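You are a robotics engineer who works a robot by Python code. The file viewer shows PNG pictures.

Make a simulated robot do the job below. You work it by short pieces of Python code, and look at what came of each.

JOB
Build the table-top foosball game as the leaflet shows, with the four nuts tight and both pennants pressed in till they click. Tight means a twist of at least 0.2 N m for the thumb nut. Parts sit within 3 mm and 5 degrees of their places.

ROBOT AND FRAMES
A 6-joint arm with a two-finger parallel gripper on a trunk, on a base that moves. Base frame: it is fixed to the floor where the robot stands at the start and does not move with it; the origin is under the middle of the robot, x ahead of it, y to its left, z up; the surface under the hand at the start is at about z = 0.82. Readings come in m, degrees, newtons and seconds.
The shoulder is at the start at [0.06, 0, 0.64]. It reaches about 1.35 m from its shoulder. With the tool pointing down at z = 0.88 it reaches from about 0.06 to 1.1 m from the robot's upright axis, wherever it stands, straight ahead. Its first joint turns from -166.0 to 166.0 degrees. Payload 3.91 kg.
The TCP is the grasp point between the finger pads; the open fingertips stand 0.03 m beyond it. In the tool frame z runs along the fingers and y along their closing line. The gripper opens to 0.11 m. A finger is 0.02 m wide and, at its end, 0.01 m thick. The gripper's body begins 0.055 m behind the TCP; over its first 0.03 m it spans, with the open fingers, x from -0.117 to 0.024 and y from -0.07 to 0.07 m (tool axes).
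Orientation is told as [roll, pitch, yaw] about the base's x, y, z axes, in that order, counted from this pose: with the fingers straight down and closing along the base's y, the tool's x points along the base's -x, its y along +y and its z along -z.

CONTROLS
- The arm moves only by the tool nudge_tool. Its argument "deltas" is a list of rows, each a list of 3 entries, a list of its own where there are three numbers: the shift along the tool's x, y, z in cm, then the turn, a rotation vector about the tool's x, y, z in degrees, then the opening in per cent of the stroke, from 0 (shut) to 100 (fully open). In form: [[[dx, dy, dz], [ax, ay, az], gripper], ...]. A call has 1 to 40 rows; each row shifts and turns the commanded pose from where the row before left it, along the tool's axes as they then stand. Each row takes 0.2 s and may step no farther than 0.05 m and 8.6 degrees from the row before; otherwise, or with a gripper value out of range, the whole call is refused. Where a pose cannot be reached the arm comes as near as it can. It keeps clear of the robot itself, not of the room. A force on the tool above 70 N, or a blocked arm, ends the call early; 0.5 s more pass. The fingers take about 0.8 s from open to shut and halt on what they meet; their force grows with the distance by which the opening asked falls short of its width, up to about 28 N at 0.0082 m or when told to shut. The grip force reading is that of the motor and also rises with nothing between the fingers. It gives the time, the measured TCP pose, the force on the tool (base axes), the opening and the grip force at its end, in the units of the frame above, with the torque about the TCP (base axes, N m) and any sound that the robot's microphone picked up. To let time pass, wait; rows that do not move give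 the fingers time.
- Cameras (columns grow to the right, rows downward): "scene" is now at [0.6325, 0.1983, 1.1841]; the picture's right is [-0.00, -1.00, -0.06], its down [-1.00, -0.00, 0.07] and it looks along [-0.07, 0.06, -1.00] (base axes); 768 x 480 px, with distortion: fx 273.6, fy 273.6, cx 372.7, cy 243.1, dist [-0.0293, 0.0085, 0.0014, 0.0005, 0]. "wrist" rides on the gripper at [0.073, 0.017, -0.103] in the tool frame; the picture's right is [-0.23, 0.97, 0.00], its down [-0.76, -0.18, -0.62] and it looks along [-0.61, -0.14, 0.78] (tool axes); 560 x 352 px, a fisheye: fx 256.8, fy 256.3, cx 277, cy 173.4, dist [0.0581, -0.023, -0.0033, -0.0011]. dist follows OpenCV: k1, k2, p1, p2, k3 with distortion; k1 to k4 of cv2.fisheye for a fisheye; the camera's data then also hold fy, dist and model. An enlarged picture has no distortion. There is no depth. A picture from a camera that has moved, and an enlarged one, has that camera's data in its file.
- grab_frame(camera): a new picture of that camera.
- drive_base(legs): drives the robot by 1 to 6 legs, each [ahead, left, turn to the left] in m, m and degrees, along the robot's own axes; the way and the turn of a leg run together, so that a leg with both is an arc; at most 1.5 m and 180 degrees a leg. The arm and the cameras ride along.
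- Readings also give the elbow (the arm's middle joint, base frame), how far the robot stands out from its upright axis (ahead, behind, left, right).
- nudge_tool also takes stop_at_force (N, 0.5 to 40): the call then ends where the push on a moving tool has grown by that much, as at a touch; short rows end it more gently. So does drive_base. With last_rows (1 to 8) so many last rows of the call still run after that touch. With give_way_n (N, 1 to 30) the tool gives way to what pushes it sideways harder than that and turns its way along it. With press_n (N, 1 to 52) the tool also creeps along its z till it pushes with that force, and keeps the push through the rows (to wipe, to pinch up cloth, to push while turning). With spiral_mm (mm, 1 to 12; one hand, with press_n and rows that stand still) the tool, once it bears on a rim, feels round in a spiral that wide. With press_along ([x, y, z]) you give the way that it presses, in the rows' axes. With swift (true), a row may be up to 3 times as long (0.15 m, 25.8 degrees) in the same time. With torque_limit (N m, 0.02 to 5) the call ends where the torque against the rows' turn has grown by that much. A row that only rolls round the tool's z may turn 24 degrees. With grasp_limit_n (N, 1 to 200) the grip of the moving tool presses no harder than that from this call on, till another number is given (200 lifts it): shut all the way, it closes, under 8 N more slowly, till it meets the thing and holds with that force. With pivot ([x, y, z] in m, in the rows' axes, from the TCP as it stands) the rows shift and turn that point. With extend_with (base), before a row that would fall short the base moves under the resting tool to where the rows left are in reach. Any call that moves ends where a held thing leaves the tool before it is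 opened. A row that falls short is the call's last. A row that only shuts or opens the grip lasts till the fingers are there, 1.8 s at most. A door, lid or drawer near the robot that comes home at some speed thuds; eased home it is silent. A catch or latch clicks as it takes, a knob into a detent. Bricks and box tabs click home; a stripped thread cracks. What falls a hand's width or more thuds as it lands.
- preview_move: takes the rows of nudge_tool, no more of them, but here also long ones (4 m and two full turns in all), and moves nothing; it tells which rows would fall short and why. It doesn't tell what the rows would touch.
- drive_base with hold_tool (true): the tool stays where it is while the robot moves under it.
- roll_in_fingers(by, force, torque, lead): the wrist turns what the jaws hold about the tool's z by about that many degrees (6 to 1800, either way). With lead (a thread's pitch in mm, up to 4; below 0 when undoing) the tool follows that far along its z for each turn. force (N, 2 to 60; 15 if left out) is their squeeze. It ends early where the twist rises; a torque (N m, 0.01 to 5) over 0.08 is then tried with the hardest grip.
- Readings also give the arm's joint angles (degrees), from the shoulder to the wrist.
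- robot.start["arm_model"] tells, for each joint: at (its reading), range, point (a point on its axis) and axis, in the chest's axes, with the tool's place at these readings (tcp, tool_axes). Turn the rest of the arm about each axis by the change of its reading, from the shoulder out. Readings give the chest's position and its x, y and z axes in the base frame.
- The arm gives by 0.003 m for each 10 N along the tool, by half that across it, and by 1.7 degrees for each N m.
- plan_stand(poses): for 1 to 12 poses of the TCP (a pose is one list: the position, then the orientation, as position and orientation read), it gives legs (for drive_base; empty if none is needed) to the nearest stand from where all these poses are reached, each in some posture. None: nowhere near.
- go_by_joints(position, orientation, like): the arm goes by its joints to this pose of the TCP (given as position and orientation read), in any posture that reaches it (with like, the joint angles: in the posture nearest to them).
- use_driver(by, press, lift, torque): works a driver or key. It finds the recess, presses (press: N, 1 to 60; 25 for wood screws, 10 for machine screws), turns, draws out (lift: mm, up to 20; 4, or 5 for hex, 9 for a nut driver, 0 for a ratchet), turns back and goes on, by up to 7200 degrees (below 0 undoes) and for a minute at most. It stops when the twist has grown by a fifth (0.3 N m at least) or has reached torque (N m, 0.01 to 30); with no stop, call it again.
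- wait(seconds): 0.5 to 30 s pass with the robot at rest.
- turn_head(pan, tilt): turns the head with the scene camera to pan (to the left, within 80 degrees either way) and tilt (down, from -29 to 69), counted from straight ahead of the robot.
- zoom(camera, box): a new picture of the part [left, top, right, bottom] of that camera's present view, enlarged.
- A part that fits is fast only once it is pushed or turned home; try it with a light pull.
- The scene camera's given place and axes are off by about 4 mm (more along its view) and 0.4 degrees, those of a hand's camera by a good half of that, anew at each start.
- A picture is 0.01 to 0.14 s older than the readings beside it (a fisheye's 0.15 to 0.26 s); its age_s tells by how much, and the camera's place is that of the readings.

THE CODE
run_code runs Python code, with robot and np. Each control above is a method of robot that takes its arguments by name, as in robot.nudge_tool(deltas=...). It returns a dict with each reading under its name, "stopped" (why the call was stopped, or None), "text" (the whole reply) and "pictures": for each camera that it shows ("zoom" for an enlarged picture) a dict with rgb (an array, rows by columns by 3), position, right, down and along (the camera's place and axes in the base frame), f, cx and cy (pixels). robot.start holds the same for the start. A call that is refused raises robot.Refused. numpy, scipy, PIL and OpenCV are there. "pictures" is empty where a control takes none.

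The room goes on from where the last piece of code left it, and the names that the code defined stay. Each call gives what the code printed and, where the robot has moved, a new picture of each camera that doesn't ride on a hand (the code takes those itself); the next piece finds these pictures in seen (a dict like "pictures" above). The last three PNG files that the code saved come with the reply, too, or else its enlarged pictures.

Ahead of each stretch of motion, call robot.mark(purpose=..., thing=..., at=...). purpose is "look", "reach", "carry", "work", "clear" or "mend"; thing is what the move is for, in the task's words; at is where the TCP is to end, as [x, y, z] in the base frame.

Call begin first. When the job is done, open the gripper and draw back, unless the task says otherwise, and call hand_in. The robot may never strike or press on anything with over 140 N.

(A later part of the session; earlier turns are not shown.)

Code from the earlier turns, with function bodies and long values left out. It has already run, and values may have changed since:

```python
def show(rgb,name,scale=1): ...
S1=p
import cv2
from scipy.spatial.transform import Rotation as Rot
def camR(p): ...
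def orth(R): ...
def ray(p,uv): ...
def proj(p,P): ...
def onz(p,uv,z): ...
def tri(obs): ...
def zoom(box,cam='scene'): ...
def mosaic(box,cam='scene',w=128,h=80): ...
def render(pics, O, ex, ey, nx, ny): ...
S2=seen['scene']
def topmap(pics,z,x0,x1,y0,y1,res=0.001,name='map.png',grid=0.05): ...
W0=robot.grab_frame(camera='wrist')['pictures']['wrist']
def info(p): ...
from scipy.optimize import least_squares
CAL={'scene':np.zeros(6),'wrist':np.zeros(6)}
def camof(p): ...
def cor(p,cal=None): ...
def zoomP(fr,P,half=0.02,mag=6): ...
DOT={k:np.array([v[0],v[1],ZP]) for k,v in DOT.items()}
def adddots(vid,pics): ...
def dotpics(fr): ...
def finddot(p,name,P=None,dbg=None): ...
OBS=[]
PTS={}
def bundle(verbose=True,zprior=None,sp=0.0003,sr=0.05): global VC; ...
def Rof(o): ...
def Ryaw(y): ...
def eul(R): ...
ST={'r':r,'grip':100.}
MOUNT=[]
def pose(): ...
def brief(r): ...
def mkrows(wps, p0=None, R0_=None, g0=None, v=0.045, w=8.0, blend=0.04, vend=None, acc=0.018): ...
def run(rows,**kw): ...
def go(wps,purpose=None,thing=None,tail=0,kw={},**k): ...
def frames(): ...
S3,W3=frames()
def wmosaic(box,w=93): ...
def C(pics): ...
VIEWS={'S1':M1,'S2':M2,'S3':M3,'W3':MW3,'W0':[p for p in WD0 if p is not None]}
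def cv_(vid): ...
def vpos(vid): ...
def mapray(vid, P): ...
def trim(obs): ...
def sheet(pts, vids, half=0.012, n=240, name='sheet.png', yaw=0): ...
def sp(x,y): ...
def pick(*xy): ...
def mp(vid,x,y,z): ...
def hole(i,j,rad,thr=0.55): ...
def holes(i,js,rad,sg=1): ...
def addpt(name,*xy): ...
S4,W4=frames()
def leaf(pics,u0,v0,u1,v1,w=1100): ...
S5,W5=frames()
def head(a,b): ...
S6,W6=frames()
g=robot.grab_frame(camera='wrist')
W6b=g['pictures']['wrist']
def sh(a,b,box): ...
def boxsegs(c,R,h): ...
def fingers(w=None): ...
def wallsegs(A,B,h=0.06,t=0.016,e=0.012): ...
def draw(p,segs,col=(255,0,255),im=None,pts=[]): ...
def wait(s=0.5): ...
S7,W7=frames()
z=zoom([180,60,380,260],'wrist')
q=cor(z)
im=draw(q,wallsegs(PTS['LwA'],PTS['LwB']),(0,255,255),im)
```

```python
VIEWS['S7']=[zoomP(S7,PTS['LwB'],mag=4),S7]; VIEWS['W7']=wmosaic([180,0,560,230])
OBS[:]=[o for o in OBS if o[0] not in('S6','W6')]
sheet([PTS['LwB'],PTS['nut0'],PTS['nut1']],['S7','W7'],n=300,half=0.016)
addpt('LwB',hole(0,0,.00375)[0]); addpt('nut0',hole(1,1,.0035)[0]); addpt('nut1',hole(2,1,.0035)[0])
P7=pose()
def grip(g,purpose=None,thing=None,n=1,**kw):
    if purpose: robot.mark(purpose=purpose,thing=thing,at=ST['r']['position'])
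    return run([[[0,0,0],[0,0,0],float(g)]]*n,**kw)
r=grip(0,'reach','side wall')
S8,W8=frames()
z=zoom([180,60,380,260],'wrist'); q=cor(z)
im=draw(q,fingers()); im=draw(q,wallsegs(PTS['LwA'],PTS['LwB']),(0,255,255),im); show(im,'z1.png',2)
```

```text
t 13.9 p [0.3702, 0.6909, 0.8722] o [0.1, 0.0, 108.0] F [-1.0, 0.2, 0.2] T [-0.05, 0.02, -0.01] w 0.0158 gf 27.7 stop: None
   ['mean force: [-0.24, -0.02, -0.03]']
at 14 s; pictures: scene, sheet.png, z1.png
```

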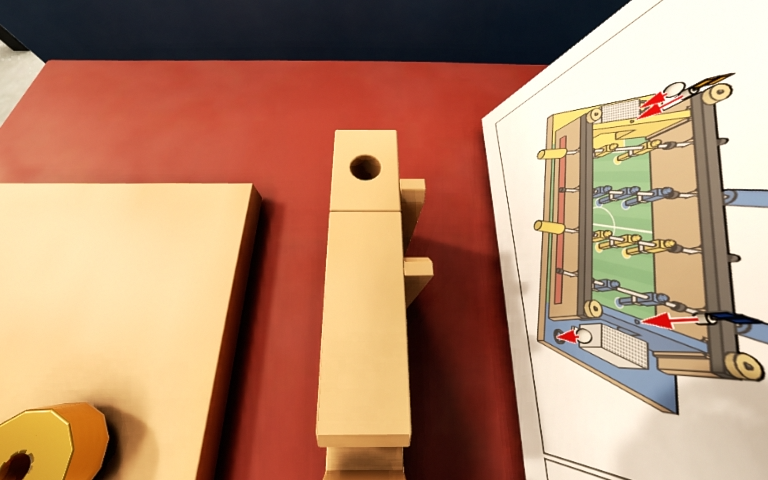

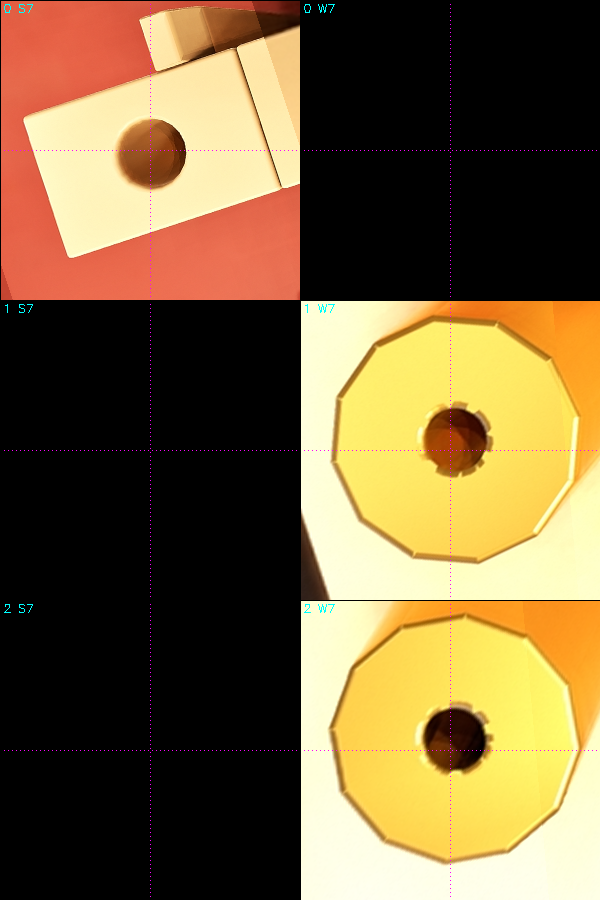

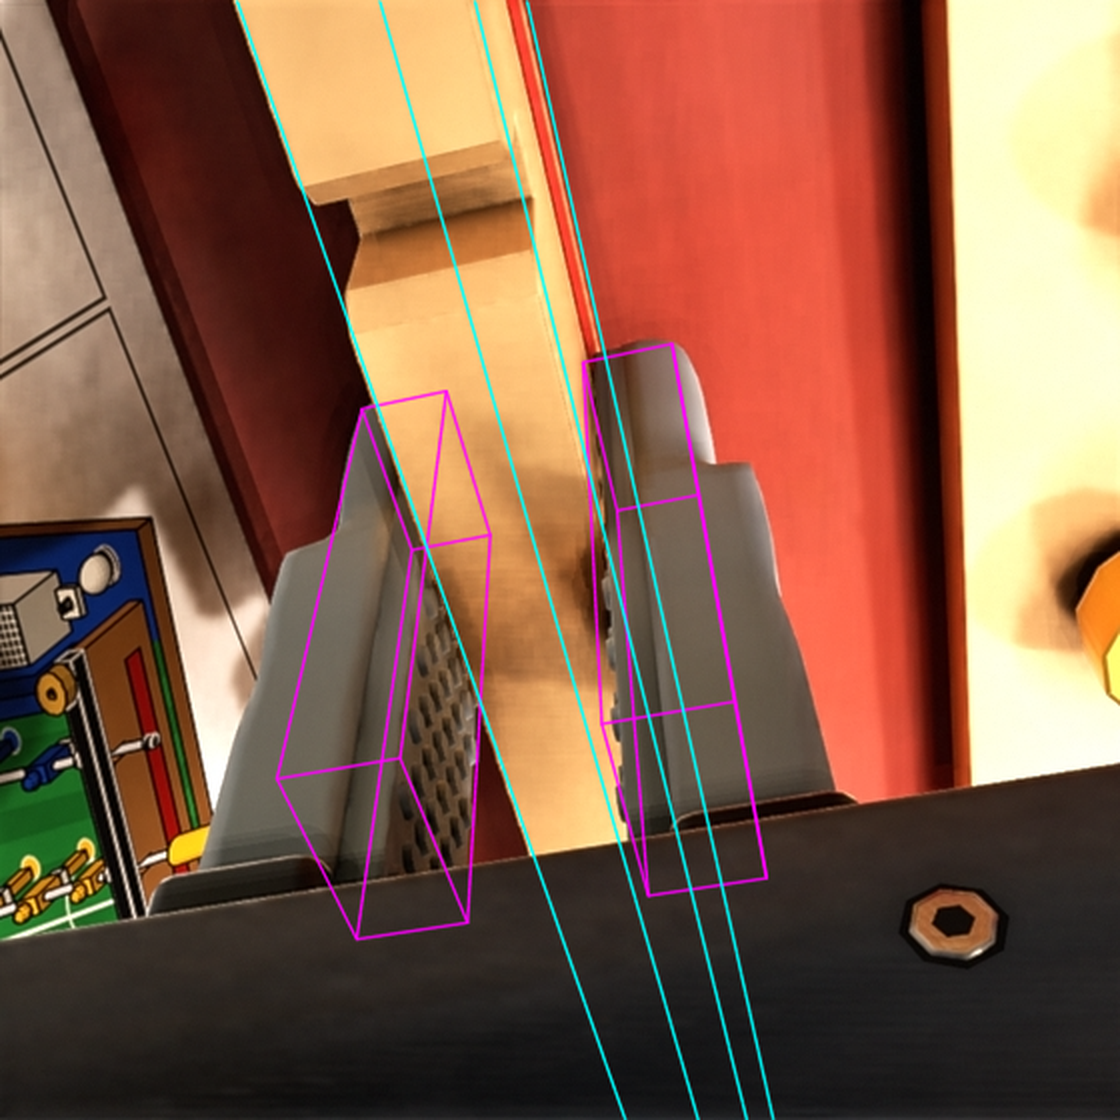

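```python
uh=PTS['sYF']-PTS['sBF'];uh[2]=0;uh/=np.linalg.norm(uh);vh=np.array([uh[1],-uh[0],0]);YAW=head([0,0,0],uh)
CEN=(DOT['B3b']+DOT['Y3b'])/2
print(YAW,CEN,head(DOT['B2a'],DOT['Y2a']),head(DOT['B2b'],DOT['Y2b']))
def pw(u,v,z): P=CEN+u*uh+v*vh; P[2]=z; return P
def uvz(P): d=np.array(P)-CEN; return np.round([d@uh,d@vh,P[2]],4)
print([uvz(PTS[k]) for k in('sYF','sYN','sBF')])
p,R=pose()
r=go([([p[0],p[1],0.995],None,0),(pw(0,-0.068,0.995),YAW,0)],'carry','side wall',tail=2)
S9,W9=frames(); show(W9['rgb'],'w.png',2)
```

```text
107.82514990509029 [0.52789241 0.26345296 0.83649886] 107.78744629232209 107.78861106208709
[array([0.1804, 0.1085, 0.9192]), array([ 0.1804, -0.1082,  0.9193]), array([-0.1809,  0.1085,  0.9187])]
t 17.5 p [0.4644, 0.2428, 0.997] o [0.1, 0.0, 108.0] F [-0.5, 0.6, -1.8] T [0.0, 0.0, 0.01] w 0.0158 gf 27.7 stop: None
   ['mean force: [0.63, -0.99, -2.39]']
   rows 17 err mm [1.2 0.2 2. ] deg [-0.03  0.1   0.17] j [-31.1, -12.1, 0.0, 109.7, -0.1, 82.3, -77.0]
at 17 s; pictures: scene, w.png
```

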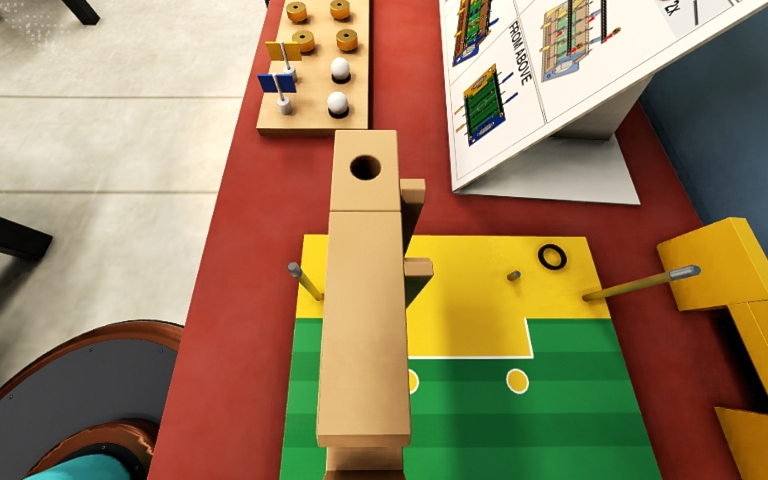

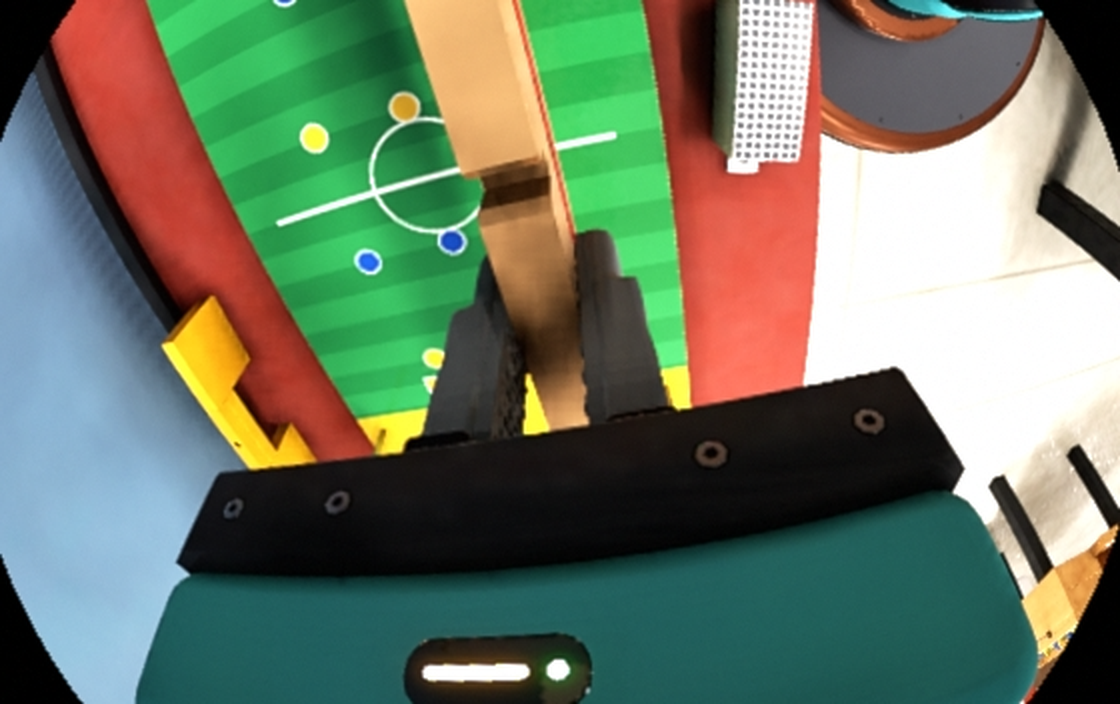

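```python
VIEWS['S9']=mosaic([250,0,768,480]); VIEWS['W9']=wmosaic([90,0,440,230])
print(adddots('S9',VIEWS['S9']),adddots('W9',VIEWS['W9']))
p,R=pose(); P9=(p,R)
hin=p+R@[-0.1805,0.0014,-0.0065]
sheet([PTS['sYN'],PTS['sYF'],hin,PTS['nut0'],PTS['nut1']],['S9'],n=240,half=0.012)
print(holes(2,[0],.00375),hin)
```

```text
['Y2a'] ['Y2a', 'B3a', 'B3b', 'Y3a', 'Y3b', 'B2a']
[([126.8, 605.9], np.float64(3.6), np.float64(27.5))]
[0.40671387 0.41335163 1.00350243] [0.40730174 0.41403658 1.00350243]
at 17 s; pictures: sheet.png
```

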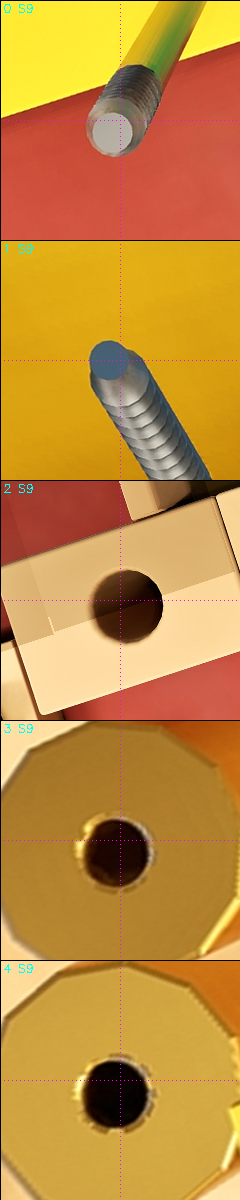

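```python
addpt('sYN',(113,133)); addpt('sYF',(109,360)); addpt('nut0',hole(3,0,.0035)[0]); addpt('nut1',hole(4,0,.0035)[0])
POSE={'S0':'A','S1':'A','S2':'A','W0':'A','S3':'B','W3':'B','S4':'C','W4':'C','S5':'C','S7':'D','W7':'D','S9':'E','W9':'E','SL':'A'}
PREF={'A':np.array([.5294,.1922,1.1467]),'B':np.array([.4486,.4503,1.1207]),'C':np.array([.3772,.6644,1.101]),'D':P7[0],'E':P9[0]}
STALE={'W3','W4'}
PC={}
def bundle(verbose=True,sp=0.0007,sr=0.1,show_=True):
    global VC,PC
    vids=sorted({o[0] for o in OBS}); names=sorted({o[2] for o in OBS}); pids=sorted({POSE[v] for v in vids})
    dn=[n for n in names if n in DOT]; on=[n for n in names if n not in DOT]
    x0=np.concatenate([CAL['scene'],CAL['wrist'],[np.mean([DOT[n][2] for n in dn])]]+[DOT[n][:2] for n in dn]+[PTS[n] for n in on]+[np.zeros(6*len(vids)+6*len(pids))])
    i1=13+2*len(dn); i2=i1+3*len(on); i3=i2+6*len(vids)
    pre=[]
    for v,p,n,uv in OBS:
        R=orth(camR(p)); d=ray(p,uv)[0]@R
        pre.append((vids.index(v),0 if camof(p)=='scene' else 1,names.index(n),R,np.array(p['position']),d,max(0.6/p['f'],0.0004),pids.index(POSE[v]),PREF[POSE[v]]))
    vi,ci,ni,Rn,pn,dd,sg,pi_,pr=[np.array([a[k] for a in pre]) for k in range(9)]
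    vs=np.array([[0.0005]*3+[np.radians(.05)]*3 if v in STALE else ([0.0001]*3+[np.radians(.04)]*2+[np.radians(.02)] if v[0]=='S' else [0.00005]*3+[np.radians(.01)]*3) for v in vids])
    def unpack(x):
        P={n:np.r_[x[13+2*i:15+2*i],x[12]] for i,n in enumerate(dn)}
        P.update({n:x[i1+3*i:i1+3*i+3] for i,n in enumerate(on)}); return P
    def res(x,raw=False):
        P=unpack(x); PP=np.array([P[n] for n in names])[ni]
        e=x[i3:].reshape(-1,6)[pi_]
        PP=Rot.from_rotvec(e[:,3:]).inv().apply(PP-pr-e[:,:3])+pr
        c=x[:12].reshape(2,6)[ci]+x[i2:i3].reshape(-1,6)[vi]
        q=np.einsum('nij,ni->nj',Rn,PP-pn)-c[:,:3]
        q=Rot.from_rotvec(c[:,3:]).inv().apply(q)
        e=q/np.linalg.norm(q,axis=1,keepdims=True)-dd
        if raw: return np.linalg.norm(e,axis=1)*np.linalg.norm(q,axis=1)
        r=[(e/sg[:,None]).ravel(),x[:6]/np.r_[.004,.004,.007,[np.radians(.4)]*3],x[6:12]/np.r_[.0025,.0025,.004,[np.radians(.25)]*3],
           (x[i2:i3].reshape(-1,6)/vs).ravel(),(x[i3:].reshape(-1,6)/np.r_[[sp]*3,[np.radians(sr)]*3]).ravel(),
           [(np.linalg.norm(P['Y2a']-P['B2a'])-0.24)/0.0001]]
        return np.concatenate(r)
    s=least_squares(res,x0,loss='soft_l1',x_scale=0.001,f_scale=2)
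    x=s.x;CAL['scene']=x[:6];CAL['wrist']=x[6:12];P=unpack(x)
    for n in dn: DOT[n]=P[n]
    for n in on: PTS[n]=P[n]
    VC={v:x[i2+6*i:i2+6*i+6] for i,v in enumerate(vids)}; PC={v:x[i3+6*i:i3+6*i+6] for i,v in enumerate(pids)}
    if verbose:
        sd=np.sqrt(np.diag(np.linalg.inv(s.jac.T@s.jac)))
        for i,c in enumerate(CAL): print(c,np.round(CAL[c][:3]*1e3,2),np.round(np.degrees(CAL[c][3:]),3),'sd',np.round(sd[6*i:6*i+3]*1e3,2),np.round(np.degrees(sd[6*i+3:6*i+6]),3))
        print('zpitch',round(x[12],4),round(sd[12],4),'cost',round(s.cost,1),len(OBS))
        e=res(x,True)
        print({v:(int((vi==i).sum()),round(float(e[vi==i].max()*1e3),2)) for i,v in enumerate(vids)})
        for v in pids: print(v,np.round(PREF[v],3),np.round(PC[v][:3]*1e3,2),np.round(np.degrees(PC[v][3:]),3))
def cv_(vid,usepose=True):
    c=VC.get(vid,np.zeros(6)); out=[cor(p,{camof(p):CAL[camof(p)]+c}) for p in VIEWS[vid] if p is not None]
    pid=POSE.get(vid)
    if usepose and pid in PC:
        e=PC[pid];Q=Rot.from_rotvec(e[3:]).as_matrix()
        for q in out:
            q['position']=Q@(q['position']-PREF[pid])+PREF[pid]+e[:3]
            for k in('right','down','along'): q[k]=Q@q[k]
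    return out
bundle(); print({k:np.round(v,4).tolist() for k,v in PTS.items()})
print('sp .0003');bundle(sp=0.0003,sr=0.04); print({k:np.round(v,4).tolist() for k,v in PTS.items()})
```

```text
scene [-0.46  1.39 -6.66] [ 0.261  0.459 -0.144] sd [0.36 0.58 0.37] [0.052 0.077 0.031]
wrist [ 1.95 -1.95 -0.21] [ 0.127 -0.007 -0.276] sd [0.5  0.61 0.52] [0.08  0.08  0.054]
zpitch 0.8379 0.0006 cost 86.0 93
{'S0': (8, 0.53), 'S1': (17, 0.63), 'S2': (5, 0.13), 'S3': (12, 0.15), 'S4': (1, 0.02), 'S5': (5, 0.17), 'S7': (1, 0.01), 'S9': (5, 0.1), 'W0': (8, 0.27), 'W3': (19, 1.34), 'W4': (4, 0.37), 'W7': (2, 0.05), 'W9': (6, 0.5)}
A [0.529 0.192 1.147] [-0.06  0.48  0.09] [-0.154 -0.084  0.09 ]
B [0.449 0.45  1.121] [0.22 0.01 0.21] [ 0.067 -0.066  0.06 ]
C [0.377 0.664 1.101] [ 0.38 -0.14 -1.37] [-0.05  -0.023 -0.045]
D [0.37  0.691 0.872] [-0.16 -1.25  1.43] [ 0.017  0.055 -0.083]
E [0.464 0.243 0.997] [-0.38  0.68 -0.32] [ 0.075  0.075 -0.018]
{'LwA': [0.4249, 0.5208, 0.8779], 'LwB': [0.3126, 0.8609, 0.8799], 'sYF': [0.5755, 0.4686, 0.9207], 'sYN': [0.3687, 0.4029, 0.9189], 'sBF': [0.6866, 0.1258, 0.9198], 'nut0': [0.2812, 0.7097, 0.8473], 'nut1': [0.2314, 0.6899, 0.8472], 'nut2': [0.197, 0.7445, 0.8471], 'nut3': [0.2493, 0.7687, 0.8476]}
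sp .0003
scene [-0.29  1.12 -6.28] [ 0.31   0.518 -0.142] sd [0.29 0.34 0.32] [0.04  0.057 0.029]
wrist [ 2.   -2.36  0.07] [ 0.021 -0.008 -0.322] sd [0.43 0.45 0.41] [0.068 0.065 0.049]
zpitch 0.8376 0.0004 cost 102.0 93
{'S0': (8, 0.57), 'S1': (17, 0.63), 'S2': (5, 0.16), 'S3': (12, 0.14), 'S4': (1, 0.05), 'S5': (5, 0.26), 'S7': (1, 0.01), 'S9': (5, 0.11), 'W0': (8, 0.32), 'W3': (19, 1.28), 'W4': (4, 0.45), 'W7': (2, 0.16), 'W9': (6, 0.42)}
A [0.529 0.192 1.147] [-0.02  0.05  0.1 ] [-0.047 -0.038  0.061]
B [0.449 0.45  1.121] [0.07 0.06 0.11] [ 0.032 -0.004  0.012]
C [0.377 0.664 1.101] [ 0.31  0.04 -0.69] [-0.01  -0.032 -0.012]
D [0.37  0.691 0.872] [-0.17 -0.28  0.73] [ 0.003  0.024 -0.018]
E [0.464 0.243 0.997] [-0.17  0.1  -0.23] [ 0.022  0.037 -0.021]
{'LwA': [0.4252, 0.5208, 0.8774], 'LwB': [0.3125, 0.8623, 0.879], 'sYF': [0.5759, 0.4685, 0.9204], 'sYN': [0.3689, 0.4027, 0.9185], 'sBF': [0.6869, 0.1254, 0.9195], 'nut0': [0.2812, 0.7104, 0.8463], 'nut1': [0.2313, 0.6906, 0.8461], 'nut2': [0.1967, 0.7454, 0.8462], 'nut3': [0.2492, 0.7697, 0.8467]}
at 17 s; pictures: none, as the robot has not moved
```

```python
def resid(thr=0.25):
    for v,p,n,uv in OBS:
        VIEWS['_']=[p]; VC['_']=VC[v]; POSE['_']=POSE[v]
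        q=cv_('_')[0]; P=DOT.get(n,PTS.get(n)); d=ray(q,uv)[0]; w=P-q['position']; e=d*(w@d)-w
        if np.linalg.norm(e)*1e3>thr: print(v,n,np.round(e*1e3,2),'f',p['f'],'uv',np.round(uv),'ang',round(np.degrees(np.arccos(d@q['along'])),1))
bundle(False); resid(0.2)
```

```text
S0 B3a [ 0.21 -0.1  -0.07] f 273.6 uv [296. 273.] ang 16.7
S0 B3b [ 0.17 -0.18 -0.11] f 273.6 uv [309. 311.] ang 18.9
S0 B3c [ 0.16 -0.21 -0.12] f 273.6 uv [322. 349.] ang 23.3
S0 Y3a [ 0.22 -0.34 -0.07] f 273.6 uv [354. 255.] ang 4.7
S0 Y3b [ 0.21 -0.45 -0.09] f 273.6 uv [366. 294.] ang 10.7
S0 Y3c [ 0.23 -0.42 -0.1 ] f 273.6 uv [379. 333.] ang 18.2
S0 B2a [ 0.31 -0.42  0.02] f 273.6 uv [416. 247.] ang 9.0
S0 B2b [ 0.28 -0.46 -0.  ] f 273.6 uv [434. 306.] ang 17.8
W0 Y2a [-0.15 -0.13 -0.08] f 924.1 uv [236. 242.] ang 41.4
W0 B3b [-0.07  0.21  0.03] f 1038.8 uv [182. 219.] ang 35.7
W0 Y3a [-0.05  0.27  0.  ] f 1038.8 uv [ 34. 488.] ang 22.9
W0 Y3c [0.04 0.21 0.  ] f 1166.6 uv [177. 154.] ang 33.8
W0 B2a [0.2  0.06 0.06] f 1345.8 uv [280. 349.] ang 17.9
W3 Y2a [0.12 0.28 0.03] f 1070.0 uv [366. 441.] ang 26.9
W3 Y2b [-0.02  0.24 -0.03] f 1070.0 uv [420. 177.] ang 35.5
W3 Y3a [ 0.07 -0.19  0.12] f 781.4 uv [329. 364.] ang 43.0
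W3 Y3c [-0.2  -0.08 -0.01] f 318.0 uv [438. 368.] ang 51.3
W3 B2a [-0.04 -0.3   0.16] f 781.4 uv [109. 246.] ang 51.3
W3 B2b [-0.28 -0.13 -0.01] f 318.0 uv [335. 343.] ang 56.7
W3 sYN [ 1.23 -0.54 -0.07] f 261.8 uv [ 12. 333.] ang 41.2
W3 sBF [-0.15 -0.69  0.48] f 530.1 uv [238. 180.] ang 57.0
S1 LwB [0.53 0.33 0.11] f 1611.9 uv [176. 100.] ang 25.5
W3 LwB [ 0.15 -0.08 -0.13] f 926.4 uv [466. 431.] ang 44.9
W4 LwB [-0.37 -0.03  0.05] f 1492.2 uv [401. 152.] ang 6.6
W3 nut0 [-0.15 -0.17 -0.1 ] f 926.4 uv [337. 128.] ang 43.5
W4 nut0 [0.11 0.17 0.02] f 1305.7 uv [127. 126.] ang 22.5
S1 nut1 [-0.17 -0.12  0.03] f 1611.9 uv [506. 400.] ang 26.7
W3 nut1 [-0.14 -0.35 -0.21] f 707.6 uv [338. 373.] ang 48.7
W4 nut1 [ 0.23  0.07 -0.08] f 1305.7 uv [327.  69.] ang 28.8
S1 nut2 [-0.07  0.1   0.22] f 1611.9 uv [419. 422.] ang 28.2
W3 nut2 [-0.03 -0.26 -0.22] f 261.8 uv [303. 418.] ang 52.1
S1 nut3 [ 0.18  0.1  -0.05] f 1611.9 uv [378. 282.] ang 25.4
W3 nut3 [ 0.13 -0.19 -0.23] f 261.8 uv [264. 463.] ang 47.3
W9 Y2a [ 0.49 -0.02  0.1 ] f 1410.9 uv [310. 126.] ang 13.3
at 17 s; pictures: none, as the robot has not moved
```

```python
OBS[:]=[o for o in OBS if not(o[0]=='S0' or (o[0]=='W3' and o[1]['f']<400))]
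bundle(sp=0.0005,sr=0.07); print({k:np.round(v,4).tolist() for k,v in PTS.items()})
def toolmap(pics,p,R,zt,x0,x1,y0,y1,res):
    # columns: tool -x to the left ... returns image with x along columns (x0->x1), y along rows (y0->y1)
    return render(pics,p+R@[x0,y0,zt],R[:,0]*res,R[:,1]*res,int(round((x1-x0)/res)),int(round((y1-y0)/res)))
def edge(im,row0,cols,half=10,sg=0,ch=None):
    g=im.astype(float); g=cv2.GaussianBlur(g,(0,0),1.0); out=[]
    for c in cols:
        seg=g[:,max(c-4,0):c+5].mean(1); d=np.diff(seg,axis=0)
        d=np.linalg.norm(d,axis=1) if sg==0 else sg*(d.sum(1) if ch is None else d@np.array(ch))
        a=int(row0(c) if callable(row0) else row0); lo=max(a-half,1);hi=min(a+half,len(d)-1); k=lo+np.argmax(d[lo:hi])
        den=d[k-1]-2*d[k]+d[k+1]; out.append(k+0.5+(0.5*(d[k-1]-d[k+1])/den if den<0 else 0))
    return np.array(out)
def fitl(x,y):
    x=np.array(x,float);m=np.ones(len(x),bool)
    for _ in range(4):
        k=np.polyfit(x[m],y[m],1);e=y-np.polyval(k,x);m=np.abs(e)<max(2.5*np.median(np.abs(e))*1.48,0.05)
    return k,np.std(e[m])
p,R=P9
im=toolmap(cv_('S9',False),p,R,-0.007,-0.2,-0.11,-0.015,0.02,0.0001)
im2=toolmap(cv_('W9',False),p,R,-0.007,-0.02,0.07,-0.015,0.02,0.0001)
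show(np.vstack([im,im2]),'t.png')
cols=np.arange(90,700,15)
for r0 in(85,245):
    k,s_=fitl(cols,edge(im,r0,cols,20)); print('S y at x=-0.18',(-0.015+np.polyval(k,200)*1e-4)*1e3,'slope deg',np.degrees(k[0]),s_)
cols=np.r_[np.arange(320,500,15),np.arange(690,880,15)]
for r0 in(85,245):
    k,s_=fitl(cols,edge(im2,r0,cols,20)); print('W y at x=.04',(-0.015+np.polyval(k,600)*1e-4)*1e3,'slope deg',np.degrees(k[0]),s_)
```

```text
scene [-0.31  1.08 -6.65] [ 0.297  0.549 -0.136] sd [0.34 0.47 0.39] [0.048 0.077 0.03 ]
wrist [ 1.76 -1.89 -0.04] [ 0.096  0.026 -0.271] sd [0.48 0.54 0.5 ] [0.076 0.074 0.052]
zpitch 0.8378 0.0005 cost 86.2 79
{'S1': (17, 0.67), 'S2': (5, 0.15), 'S3': (12, 0.14), 'S4': (1, 0.03), 'S5': (5, 0.2), 'S7': (1, 0.01), 'S9': (5, 0.12), 'W0': (8, 0.28), 'W3': (13, 0.72), 'W4': (4, 0.4), 'W7': (2, 0.08), 'W9': (6, 0.46)}
A [0.529 0.192 1.147] [-0.08  0.23  0.04] [-0.104 -0.083  0.088]
B [0.449 0.45  1.121] [0.14 0.03 0.1 ] [ 0.064 -0.007  0.032]
C [0.377 0.664 1.101] [ 0.28 -0.05 -1.03] [-0.028 -0.026 -0.022]
D [0.37  0.691 0.872] [-0.14 -0.72  1.18] [ 0.009  0.043 -0.051]
E [0.464 0.243 0.997] [-0.19  0.41 -0.19] [ 0.04   0.046 -0.034]
{'LwA': [0.4253, 0.5209, 0.8779], 'LwB': [0.3127, 0.8618, 0.8798], 'sYF': [0.5759, 0.4687, 0.9207], 'sYN': [0.3686, 0.4031, 0.9183], 'sBF': [0.6869, 0.1257, 0.9197], 'nut0': [0.2813, 0.7103, 0.847], 'nut1': [0.2315, 0.6905, 0.8469], 'nut2': [0.197, 0.7452, 0.8469], 'nut3': [0.2494, 0.7695, 0.8474]}
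S y at x=-0.18 -6.061182893510236 slope deg -0.42929449968196626 0.38223322768796825
S y at x=-0.18 9.373436871475363 slope deg -0.03984987523246646 0.08832205906492059
W y at x=.04 -6.4249323766006325 slope deg -0.22635499330618503 0.04722401131746558
W y at x=.04 10.781608472741778 slope deg 1.8220859895732486 3.383928492542819
at 17 s; pictures: t.png
```

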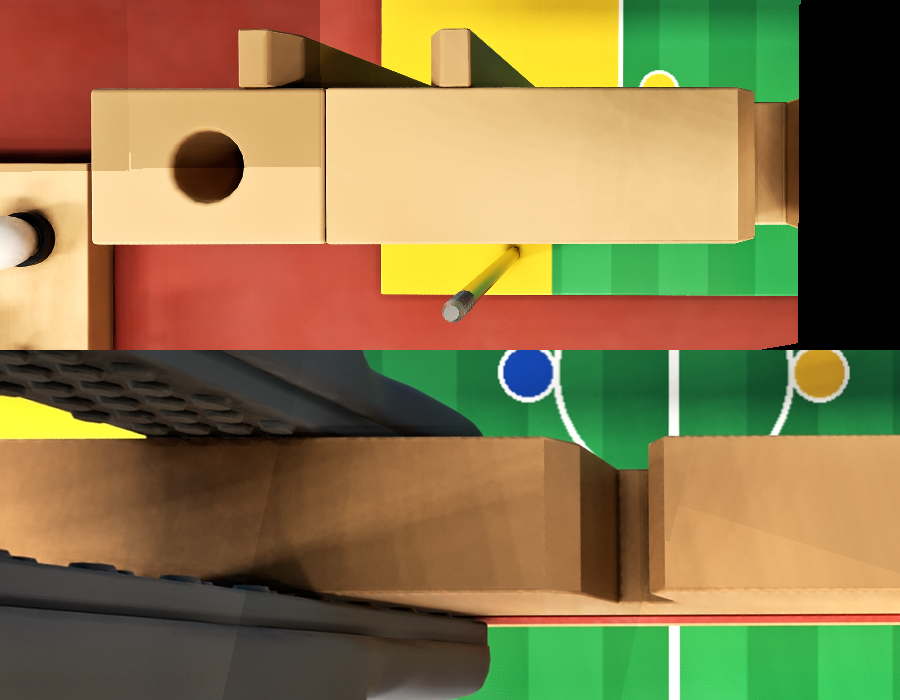

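```python
Rm=orth(np.mean([m[1] for m in MOUNT],0)); tm=np.mean([m[0] for m in MOUNT],0); print(tm,np.std([m[0] for m in MOUNT],0))
def toolof(w):
    R=orth(camR(w))@Rm.T; return np.array(w['position'])-R@tm,R
PROT={'A':toolof(W0)[1],'B':toolof(W3)[1],'C':toolof(W4)[1],'D':toolof(W7)[1],'E':toolof(W9)[1]}
def bundle2(hm=0,fs=0,sp=0.0005,sr=0.07,hs=0.04,verbose=True,skip=()):
    O=[o for o in OBS if o[0] not in skip]
    vids=sorted({o[0] for o in O}); names=sorted({o[2] for o in O}); pids=sorted({POSE[v] for v in vids})
    dn=[n for n in names if n in DOT]; on=[n for n in names if n not in DOT]
    x0=np.concatenate([CAL['scene'],CAL['wrist'],[np.mean([DOT[n][2] for n in dn])]]+[DOT[n][:2] for n in dn]+[PTS[n] for n in on]+[np.zeros(6*len(vids)+6*len(pids)+10)])
    i1=13+2*len(dn); i2=i1+3*len(on); i3=i2+6*len(vids); i4=i3+6*len(pids)
    pre=[]
    for v,p,n,uv in O:
        R=orth(camR(p)); d=ray(p,uv)[0]@R
        pre.append((vids.index(v),0 if camof(p)=='scene' else 1,names.index(n),R,np.array(p['position']),d,max(0.6/p['f'],0.0004),pids.index(POSE[v]),PREF[POSE[v]],PROT[POSE[v]]))
    vi,ci,ni,Rn,pn,dd,sg,pi_,pr,Rt=[np.array([a[k] for a in pre]) for k in range(10)]
    vs=np.array([[0.0005]*3+[np.radians(.05)]*3 if v in STALE else ([0.0001]*3+[np.radians(hs)]*2+[np.radians(hs/2)] if v[0]=='S' else [0.00005]*3+[np.radians(.01)]*3) for v in vids])
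    def unpack(x):
        P={n:np.r_[x[13+2*i:15+2*i],x[12]] for i,n in enumerate(dn)}
        P.update({n:x[i1+3*i:i1+3*i+3] for i,n in enumerate(on)}); return P
    def res(x,raw=False):
        P=unpack(x); PP=np.array([P[n] for n in names])[ni]
        e=x[i3:i4].reshape(-1,6)[pi_]
        PP=Rot.from_rotvec(e[:,3:]).inv().apply(PP-pr-e[:,:3])+pr
        h=x[i4:i4+6][None]*(ci==0)[:,None]
        PP=Rot.from_rotvec(np.einsum('nij,nj->ni',Rt,h[:,3:])).inv().apply(PP-pn-np.einsum('nij,nj->ni',Rt,h[:,:3]))+pn
        c=x[:12].reshape(2,6)[ci]+x[i2:i3].reshape(-1,6)[vi]
        q=np.einsum('nij,ni->nj',Rn,PP-pn)-c[:,:3]
        q=Rot.from_rotvec(c[:,3:]).inv().apply(q)
        r2=np.arctan2(np.hypot(q[:,0],q[:,1]),q[:,2])**2
        q=q*np.c_[np.repeat((1+x[i4+6:i4+8][ci]+x[i4+8:i4+10][ci]*r2)[:,None],2,1),np.ones(len(q))]
        e=q/np.linalg.norm(q,axis=1,keepdims=True)-dd
        if raw: return np.linalg.norm(e,axis=1)*np.linalg.norm(q,axis=1)
        r=[(e/sg[:,None]).ravel(),x[:6]/np.r_[.004,.004,.007,[np.radians(.4)]*3],x[6:12]/np.r_[.0025,.0025,.004,[np.radians(.25)]*3],
           (x[i2:i3].reshape(-1,6)/vs).ravel(),(x[i3:i4].reshape(-1,6)/np.r_[[sp]*3,[np.radians(sr)]*3]).ravel(),
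           [(np.linalg.norm(P['Y2a']-P['B2a'])-0.24)/0.0001],x[i4:i4+6]/(np.r_[.004,.004,.004,[np.radians(.4)]*3]*(1 if hm else 1e-3)),x[i4+6:]/(0.01 if fs else 1e-6)]
        return np.concatenate(r)
    s=least_squares(res,x0,loss='soft_l1',x_scale=0.001,f_scale=2);x=s.x;P=unpack(x)
    print('--- hm',hm,'fs',fs,'cost',round(s.cost,1),'zp',round(x[12],4))
    for a in(x[:6],x[6:12],x[i4:i4+6]): print(np.round(a[:3]*1e3,2),np.round(np.degrees(a[3:]),3))
    print(np.round(x[i4+6:],4),{k:np.round(P[k],4).tolist() for k in on if k[0] in 'sL'})
    e=res(x,True);print({v:round(float(e[vi==i].max()*1e3),2) for i,v in enumerate(vids)})
    print({v:(np.round(x[i3+6*i:i3+6*i+3]*1e3,1).tolist(),np.round(np.degrees(x[i3+6*i+3:i3+6*i+6]),2).tolist()) for i,v in enumerate(pids)})
bundle2();bundle2(hm=1);bundle2(fs=1);bundle2(hm=1,fs=1);bundle2(hs=0.2)
```

```text
[ 0.07261091  0.01634924 -0.10336573] [0.00073945 0.00063168 0.00051809]
--- hm 0 fs 0 cost 86.2 zp 0.8378
[-0.31  1.08 -6.65] [ 0.297  0.549 -0.136]
[ 1.76 -1.89 -0.04] [ 0.096  0.026 -0.271]
[ 0.  0. -0.] [ 0. -0. -0.]
[0. 0. 0. 0.] {'LwA': [0.4253, 0.5209, 0.8779], 'LwB': [0.3127, 0.8618, 0.8798], 'sBF': [0.6869, 0.1257, 0.9197], 'sYF': [0.5759, 0.4687, 0.9207], 'sYN': [0.3686, 0.4031, 0.9183]}
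{'S1': 0.67, 'S2': 0.15, 'S3': 0.14, 'S4': 0.03, 'S5': 0.2, 'S7': 0.01, 'S9': 0.12, 'W0': 0.28, 'W3': 0.72, 'W4': 0.4, 'W7': 0.08, 'W9': 0.46}
{'A': ([-0.1, 0.2, 0.0], [-0.1, -0.08, 0.09]), 'B': ([0.1, 0.0, 0.1], [0.06, -0.01, 0.03]), 'C': ([0.3, -0.1, -1.0], [-0.03, -0.03, -0.02]), 'D': ([-0.1, -0.7, 1.2], [0.01, 0.04, -0.05]), 'E': ([-0.2, 0.4, -0.2], [0.04, 0.05, -0.03])}
--- hm 1 fs 0 cost 81.4 zp 0.8392
[-0.13  1.32 -6.51] [ 0.193  0.456 -0.149]
[ 1.97 -1.58 -1.19] [-0.012  0.03  -0.311]
[ 0.32  0.58 -1.62] [ 0.139 -0.229 -0.032]
[0. 0. 0. 0.] {'LwA': [0.4251, 0.5209, 0.8792], 'LwB': [0.3123, 0.8617, 0.881], 'sBF': [0.6868, 0.1257, 0.9212], 'sYF': [0.5757, 0.4688, 0.9222], 'sYN': [0.3688, 0.4029, 0.9199]}
{'S1': 0.64, 'S2': 0.18, 'S3': 0.18, 'S4': 0.02, 'S5': 0.17, 'S7': 0.01, 'S9': 0.1, 'W0': 0.25, 'W3': 0.53, 'W4': 0.39, 'W7': 0.08, 'W9': 0.47}
{'A': ([-0.0, 0.1, 0.1], [-0.05, -0.02, 0.04]), 'B': ([0.1, -0.0, 0.2], [0.03, 0.01, 0.07]), 'C': ([0.2, -0.2, -1.1], [-0.05, -0.02, -0.03]), 'D': ([-0.1, -0.5, 1.2], [0.02, 0.04, -0.04]), 'E': ([-0.1, 0.8, -0.3], [-0.02, 0.0, -0.05])}
--- hm 0 fs 1 cost 79.8 zp 0.8377
[-0.43  0.95 -8.14] [ 0.283  0.48  -0.15 ]
[ 1.8  -1.24 -1.28] [ 0.209  0.066 -0.294]
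[-0. -0. -0.] [ 0. -0. -0.]
[0.0039 0.0027 0.0055 0.0064] {'LwA': [0.4247, 0.5212, 0.8775], 'LwB': [0.3123, 0.8621, 0.8793], 'sBF': [0.687, 0.1262, 0.9195], 'sYF': [0.5756, 0.469, 0.9206], 'sYN': [0.3679, 0.4033, 0.9177]}
{'S1': 0.36, 'S2': 0.18, 'S3': 0.19, 'S4': 0.03, 'S5': 0.19, 'S7': 0.01, 'S9': 0.14, 'W0': 0.33, 'W3': 0.51, 'W4': 0.45, 'W7': 0.05, 'W9': 0.49}
{'A': ([-0.1, -0.0, 0.1], [-0.07, -0.07, 0.13]), 'B': ([0.2, 0.0, 0.5], [0.06, -0.01, 0.04]), 'C': ([0.3, 0.1, -1.1], [-0.02, -0.03, -0.04]), 'D': ([-0.2, -0.7, 0.6], [-0.01, 0.04, -0.04]), 'E': ([-0.2, 0.6, -0.3], [0.03, 0.06, -0.05])}
--- hm 1 fs 1 cost 74.9 zp 0.8383
[-0.39  2.46 -8.28] [ 0.167  0.387 -0.173]
[ 1.66 -1.37 -1.37] [ 0.089  0.078 -0.298]
[-1.09 -0.03 -1.13] [ 0.108 -0.248 -0.   ]
[0.0047 0.0026 0.0075 0.0047] {'LwA': [0.4249, 0.5211, 0.8784], 'LwB': [0.3123, 0.8623, 0.8797], 'sBF': [0.687, 0.126, 0.9202], 'sYF': [0.5757, 0.469, 0.9213], 'sYN': [0.3684, 0.403, 0.9187]}
{'S1': 0.37, 'S2': 0.15, 'S3': 0.26, 'S4': 0.03, 'S5': 0.16, 'S7': 0.01, 'S9': 0.11, 'W0': 0.31, 'W3': 0.45, 'W4': 0.42, 'W7': 0.06, 'W9': 0.48}
{'A': ([-0.0, 0.1, 0.0], [-0.03, -0.02, 0.07]), 'B': ([0.1, 0.0, 0.6], [0.03, 0.0, 0.07]), 'C': ([0.2, -0.1, -1.0], [-0.05, -0.03, -0.05]), 'D': ([-0.2, -0.5, 0.5], [0.01, 0.03, -0.04]), 'E': ([-0.1, 0.5, -0.3], [-0.01, 0.01, -0.06])}
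--- hm 0 fs 0 cost 43.5 zp 0.8375
[-0.58  1.56 -6.3 ] [ 0.407  0.665 -0.116]
[ 1.18 -2.71 -0.08] [ 0.022  0.1   -0.185]
[-0. -0. -0.] [ 0. -0.  0.]
[0. 0. 0. 0.] {'LwA': [0.4256, 0.5207, 0.8775], 'LwB': [0.3129, 0.8626, 0.8786], 'sBF': [0.6868, 0.1254, 0.9195], 'sYF': [0.576, 0.4684, 0.9206], 'sYN': [0.3688, 0.403, 0.9177]}
{'S1': 0.49, 'S2': 0.12, 'S3': 0.15, 'S4': 0.02, 'S5': 0.12, 'S7': 0.01, 'S9': 0.08, 'W0': 0.17, 'W3': 0.46, 'W4': 0.24, 'W7': 0.07, 'W9': 0.28}
{'A': ([0.0, -0.1, -0.1], [-0.15, -0.1, 0.02]), 'B': ([-0.1, 0.1, 0.1], [0.0, 0.02, -0.01]), 'C': ([0.2, -0.4, -0.4], [-0.05, -0.0, -0.03]), 'D': ([-0.0, -0.2, 0.6], [0.02, 0.02, -0.03]), 'E': ([-0.0, 0.6, -0.2], [0.03, 0.06, 0.05])}
at 17 s; pictures: none, as the robot has not moved
```

```python
for m in MOUNT: print(np.round(m[0]*1e3,2),np.round(np.degrees(Rot.from_matrix(Rm.T@m[1]).as_rotvec()),3))
for s_,w_ in[(S5,W5),(S6,W6),(S7,W7),(S8,W8),(S9,W9)]:
    p,R=toolof(w_); print(np.round(R.T@(s_['position']-p)*1e3,2),np.round(Rot.from_matrix(R.T@orth(camR(s_))).as_euler('xyz',degrees=True),3),np.round(p,4),np.round(eul(R),3))
print(ST['r']['text'])
```

```text
[  72.71   16.74 -104.36] [-0.052  0.03   0.139]
[  73.38   15.16 -102.76] [-0.041  0.12   0.119]
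[  73.39   15.58 -102.73] [-0.07  -0.067  0.05 ]
[  71.88   16.81 -103.47] [ 0.006 -0.041 -0.068]
[  71.7    16.81 -103.6 ] [ 0.104 -0.06  -0.087]
[  71.82   16.68 -103.47] [ 0.033  0.004 -0.038]
[  73.4    16.67 -103.17] [ 0.021  0.013 -0.115]
[-142.84    0.92  -54.54] [ 21.94    0.164 -90.118] [0.3782 0.6644 1.1004] [  0.164  -0.364 108.019]
[-141.9     0.68  -54.36] [ 21.986   0.173 -90.075] [0.3695 0.6917 0.872 ] [2.90000e-02 2.30000e-02 1.08028e+02]
[-141.93    0.76  -54.36] [ 21.987   0.169 -90.072] [0.3695 0.6918 0.872 ] [2.50000e-02 2.40000e-02 1.08031e+02]
[-141.94    0.71  -54.43] [ 21.987   0.169 -90.073] [0.3696 0.6915 0.8723] [8.80000e-02 3.60000e-02 1.08032e+02]
[-1.429e+02 -4.000e-02 -5.431e+01] [ 21.989   0.133 -90.009] [0.4643 0.2419 0.9968] [4.50000e-02 3.40000e-02 1.08098e+02]
time: 17.5
position: [0.4644, 0.2428, 0.997]
orientation: [0.1, 0.0, 108.0]
force: [-0.5, 0.6, -1.8]
mean force: [0.63, -0.99, -2.39]
torque: [0.0, 0.0, 0.01]
grip_width: 0.0158
grip_force: 27.7
joint angles: [-31.1, -12.1, 0.0, 109.7, -0.1, 82.3, -77.0]
elbow: [-0.012, -0.0395, 1.2284]
joints allow a turn about the tool's z of: [250.0, -90.0]
robot x, y, heading: [0.0021, 0.0012, -0.0]
stands out: [0.525, 0.305, 0.401, 0.305]
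chest position: [0.0615, 0.001, 0.6392]
chest axes: [[1.0, 0.0, -0.0019], [0.0, 1.0, -0.0006], [0.0019, 0.0006, 1.0]]
head pan, tilt: [-0.1, -22.0]
at 17 s; pictures: none, as the robot has not moved
```

```python
def T_(p,R): T=np.eye(4);T[:3,:3]=R;T[:3,3]=p;return T
def Tc(p): return T_(p['position'],orth(camR(p)))
def E_(x): return T_(x[:3],Rot.from_rotvec(x[3:]).as_matrix())
def L_(T): return np.r_[T[:3,3],Rot.from_matrix(T[:3,:3]).as_rotvec()]
def I_(T): return T_(-T[:3,:3].T@T[:3,3],T[:3,:3].T)
def rd(p,o): return T_(p,Rof(o))
# stop: tcp readings, list of (mount id, reported camera pose)
STOP={'A':dict(tcp=[rd([.5294,.1922,1.1467],[0,.1,.1])],cams=[('h1',Tc(S1)),('h2',Tc(S2)),('w',Tc(W0))]),
'B':dict(tcp=[rd([.4486,.4503,1.1207],[-.3,.1,51.6])],cams=[('h2',Tc(S3)),('w',Tc(W3))]),
'C':dict(tcp=[rd([.3772,.6644,1.101],[0,-.2,108.1]),rd([.3771,.6648,1.1009],[.2,-.3,108.1])],cams=[('h2',Tc(S4)),('h3',Tc(S5)),('w',Tc(W4)),('w',Tc(W5))]),
'D':dict(tcp=[T_(*P7)],cams=[('h3',Tc(S7)),('w',Tc(W7))]),
'E':dict(tcp=[T_(*P9)],cams=[('h3',Tc(S9)),('w',Tc(W9))])}
VM={'S1':'h1','SL':'h1','S2':'h2','S3':'h2','S4':'h2','S5':'h3','S7':'h3','S9':'h3','W0':'w','W3':'w','W4':'w','W7':'w','W9':'w'}
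TH={k:v['tcp'][0].copy() for k,v in STOP.items()}
MT={}
for k,v in STOP.items():
    for m,T in v['cams']: MT.setdefault(m,I_(TH[k])@T@E_(CAL['wrist' if m=='w' else 'scene']))
MODEL={'Y2a':(.12,.04,0),'Y2b':(.12,-.04,0),'B3a':(.04,.054,0),'B3b':(.04,0,0),'B3c':(.04,-.054,0),'Y3a':(-.04,.054,0),'Y3b':(-.04,0,0),'Y3c':(-.04,-.054,0),'B2a':(-.12,.04,0),'B2b':(-.12,-.04,0),
'sYF':(.18,.108,.082),'sYN':(.18,-.108,.082),'sBF':(-.18,.108,.082),'sBN':(-.18,-.108,.082)}
PP_=np.array([CEN[0],CEN[1],0.838,np.radians(107.8),0.082]) # pitch x,y,z,yaw,stud height
def mpt(n,PP=None):
    PP=PP_ if PP is None else PP; u,v,h=MODEL[n]; c,s=np.cos(PP[3]),np.sin(PP[3])
    return np.array([PP[0]+u*c+v*s,PP[1]+u*s-v*c,PP[2]+(PP[4] if n[0]=='s' else h)])
HAND={}  # name -> (initial tool point, sigma xyz)
SG=np.r_[[0.0005]*3,[np.radians(0.07)]*3]
def bundle3(verbose=True,free=None):
    global PP_
    O=[o for o in OBS if POSE[o[0]] in STOP]
    stops=list(STOP);ms=list(MT);names=sorted({o[2] for o in O});fn=[n for n in names if n not in MODEL]
    i1=17;i2=i1+6*len(ms);i3=i2+6*len(stops)
    x0=np.r_[CAL['scene'],CAL['wrist'],PP_,np.zeros(6*len(ms)+6*len(stops)),np.concatenate([PTS[n] for n in fn])]
    si=np.array([stops.index(POSE[o[0]]) for o in O]);mi=np.array([ms.index(VM[o[0]]) for o in O]);ni=np.array([names.index(o[2]) for o in O])
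    dd=np.array([ray(o[1],o[3])[0]@orth(camR(o[1])) for o in O]);sg=np.array([max(0.6/o[1]['f'],0.0005)*(2.5 if o[0] in STALE else 1) for o in O]);inh=np.array([o[2] in HAND for o in O])
    def Es(X):
        T=np.tile(np.eye(4),(len(X),1,1));T[:,:3,:3]=Rot.from_rotvec(X[:,3:]).as_matrix();T[:,:3,3]=X[:,:3];return T
    def Ls(T): return np.c_[T[:,:3,3],Rot.from_matrix(T[:,:3,:3]).as_rotvec()]
    M0=np.array([MT[m] for m in ms]);T0=np.array([TH[s] for s in stops])
    tr=[(i,I_(T)) for i,s in enumerate(stops) for T in STOP[s]['tcp']];tri_=np.array([a[0] for a in tr]);trT=np.array([a[1] for a in tr])
    cr=[(i,ms.index(m),int(m=='w'),I_(T)) for i,s in enumerate(stops) for m,T in STOP[s]['cams']];c0,c1,c2,cT=[np.array([a[k] for a in cr]) for k in range(4)]
    def un(x):
        P={n:mpt(n,x[12:17]) for n in names if n in MODEL};P.update({n:x[i3+3*i:i3+3*i+3] for i,n in enumerate(fn)})
        return M0@Es(x[i1:i2].reshape(-1,6)),T0@Es(x[i2:i3].reshape(-1,6)),P
    def res(x,raw=False):
        M,T,P=un(x);X=np.array([P[n] for n in names])[ni]
        C=np.where(inh[:,None,None],M[mi],T[si]@M[mi]);q=np.einsum('nij,ni->nj',C[:,:3,:3],X-C[:,:3,3]);dist=np.linalg.norm(q,axis=1)
        e=q/dist[:,None]-dd
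        if raw: return np.linalg.norm(e,axis=1)*dist
        Ci=np.linalg.inv(Es(x[:12].reshape(2,6)))
        r=[(e/np.hypot(sg,0.00005/dist)[:,None]).ravel(),(Ls(trT@T[tri_])/SG).ravel(),(Ls(cT@T[c0]@M[c1]@Ci[c2])/SG).ravel(),x[:6]/np.r_[.004,.004,.007,[np.radians(.4)]*3],x[6:12]/np.r_[.0025,.0025,.004,[np.radians(.25)]*3]]
        r+=[(P[n]-HAND[n][0])/HAND[n][1] for n in fn if n in HAND]
        return np.concatenate(r)
    s=least_squares(res,x0,loss='soft_l1',x_scale=0.001,f_scale=2.5);x=s.x;M,T,P=un(x)
    CAL['scene']=x[:6];CAL['wrist']=x[6:12];PP_=x[12:17].copy()
    for i,m in enumerate(ms): MT[m]=M[i]
    for i,k in enumerate(stops): TH[k]=T[i]
    for n in fn: PTS[n]=P[n]
    setpitch()
    if verbose:
        sd=np.sqrt(np.diag(np.linalg.inv(s.jac.T@s.jac)))
        print('cost',round(s.cost,1),'dof',len(s.fun)-len(x)-len(O),'pitch',np.round(PP_[:3],4),round(np.degrees(PP_[3]),3),round(PP_[4],4),'sd',np.round(sd[12:15]*1e3,2))
        for i,c in enumerate(CAL): print(c,np.round(CAL[c][:3]*1e3,2),np.round(np.degrees(CAL[c][3:]),3))
        for i,m in enumerate(ms): print(m,np.round(MT[m][:3,3]*1e3,2),'sd',np.round(sd[i1+6*i:i1+6*i+3]*1e3,2),np.round(np.degrees(sd[i1+6*i+3:i1+6*i+6]),3))
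        e=res(x,True);print({v:round(float(max(e[j] for j,o in enumerate(O) if o[0]==v)*1e3),2) for v in sorted({o[0] for o in O})})
        for k in stops[-6:]: print(k,'true-read',np.round((TH[k][:3,3]-STOP[k]['tcp'][0][:3,3])*1e3,2),np.round(eul(TH[k][:3,:3]),2))
def setpitch():
    global CEN,uh,vh,YAW
    CEN=PP_[:3].copy();YAW=np.degrees(PP_[3]);uh=np.array([np.cos(PP_[3]),np.sin(PP_[3]),0]);vh=np.array([uh[1],-uh[0],0])
    for n in MODEL: (DOT if n in DOT else PTS)[n]=mpt(n)
def cv_(vid,tool=False):
    T=MT[VM[vid]] if tool else TH[POSE[vid]]@MT[VM[vid]]; out=[]
    for p in VIEWS[vid]:
        if p is None: continue
        q=dict(p);q['position']=T[:3,3].copy();q['right'],q['down'],q['along']=T[:3,:3].T;out.append(q)
    return out
bundle3(); print({k:np.round(v,4).tolist() for k,v in PTS.items()})
im=toolmap(cv_('S9',True),np.zeros(3),np.eye(3),-0.007,-0.2,-0.11,-0.015,0.02,0.0001)
im2=toolmap(cv_('W9',True),np.zeros(3),np.eye(3),-0.007,-0.02,0.07,-0.015,0.02,0.0001)
show(np.vstack([im,im2]),'t.png')
```

```text
cost 133.7 dof 195 pitch [0.5277 0.264  0.8388] 107.833 0.0825 sd [0.29 0.28 0.54]
scene [-0.8   1.41 -6.88] [ 0.272  0.62  -0.124]
wrist [ 3.1  -1.31  0.06] [ 0.255 -0.12  -0.319]
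h1 [-93.15  57.38 -63.37] sd [0.57 0.5  0.58] [0.063 0.069 0.068]
h2 [-101.04  -54.12  -63.07] sd [0.5  0.44 0.52] [0.058 0.058 0.062]
w [  73.16   19.65 -102.66] sd [0.56 0.58 0.55] [0.078 0.077 0.066]
h3 [-138.19    0.39  -60.21] sd [0.46 0.41 0.58] [0.056 0.062 0.059]
{'S1': 0.81, 'S2': 0.39, 'S3': 0.41, 'S4': 0.85, 'S5': 0.34, 'S7': 0.02, 'S9': 0.31, 'W0': 0.56, 'W3': 3.24, 'W4': 1.6, 'W7': 0.27, 'W9': 0.73}
A true-read [-0.04  0.1   0.72] [-0.07  0.08 -0.05]
B true-read [ 0.34 -0.35  0.73] [-2.800e-01  5.000e-02  5.155e+01]
C true-read [ 0.47 -0.21 -0.76] [  0.15  -0.24 108.11]
D true-read [-1.21  0.39  0.42] [ 9.000e-02 -1.000e-02  1.081e+02]
E true-read [-0.41  0.36 -0.45] [ 9.0000e-02 -3.0000e-02  1.0805e+02]
{'LwA': [0.4255, 0.5199, 0.8797], 'LwB': [0.3132, 0.8605, 0.8813], 'sYF': [0.5754, 0.4685, 0.9212], 'sYN': [0.3698, 0.4023, 0.9212], 'sBF': [0.6856, 0.1258, 0.9212], 'nut0': [0.2816, 0.7092, 0.8482], 'nut1': [0.2321, 0.6897, 0.848], 'nut2': [0.198, 0.7444, 0.8485], 'nut3': [0.2501, 0.7684, 0.8487], 'sBN': [0.48, 0.0596, 0.9212]}
at 17 s; pictures: t.png
```

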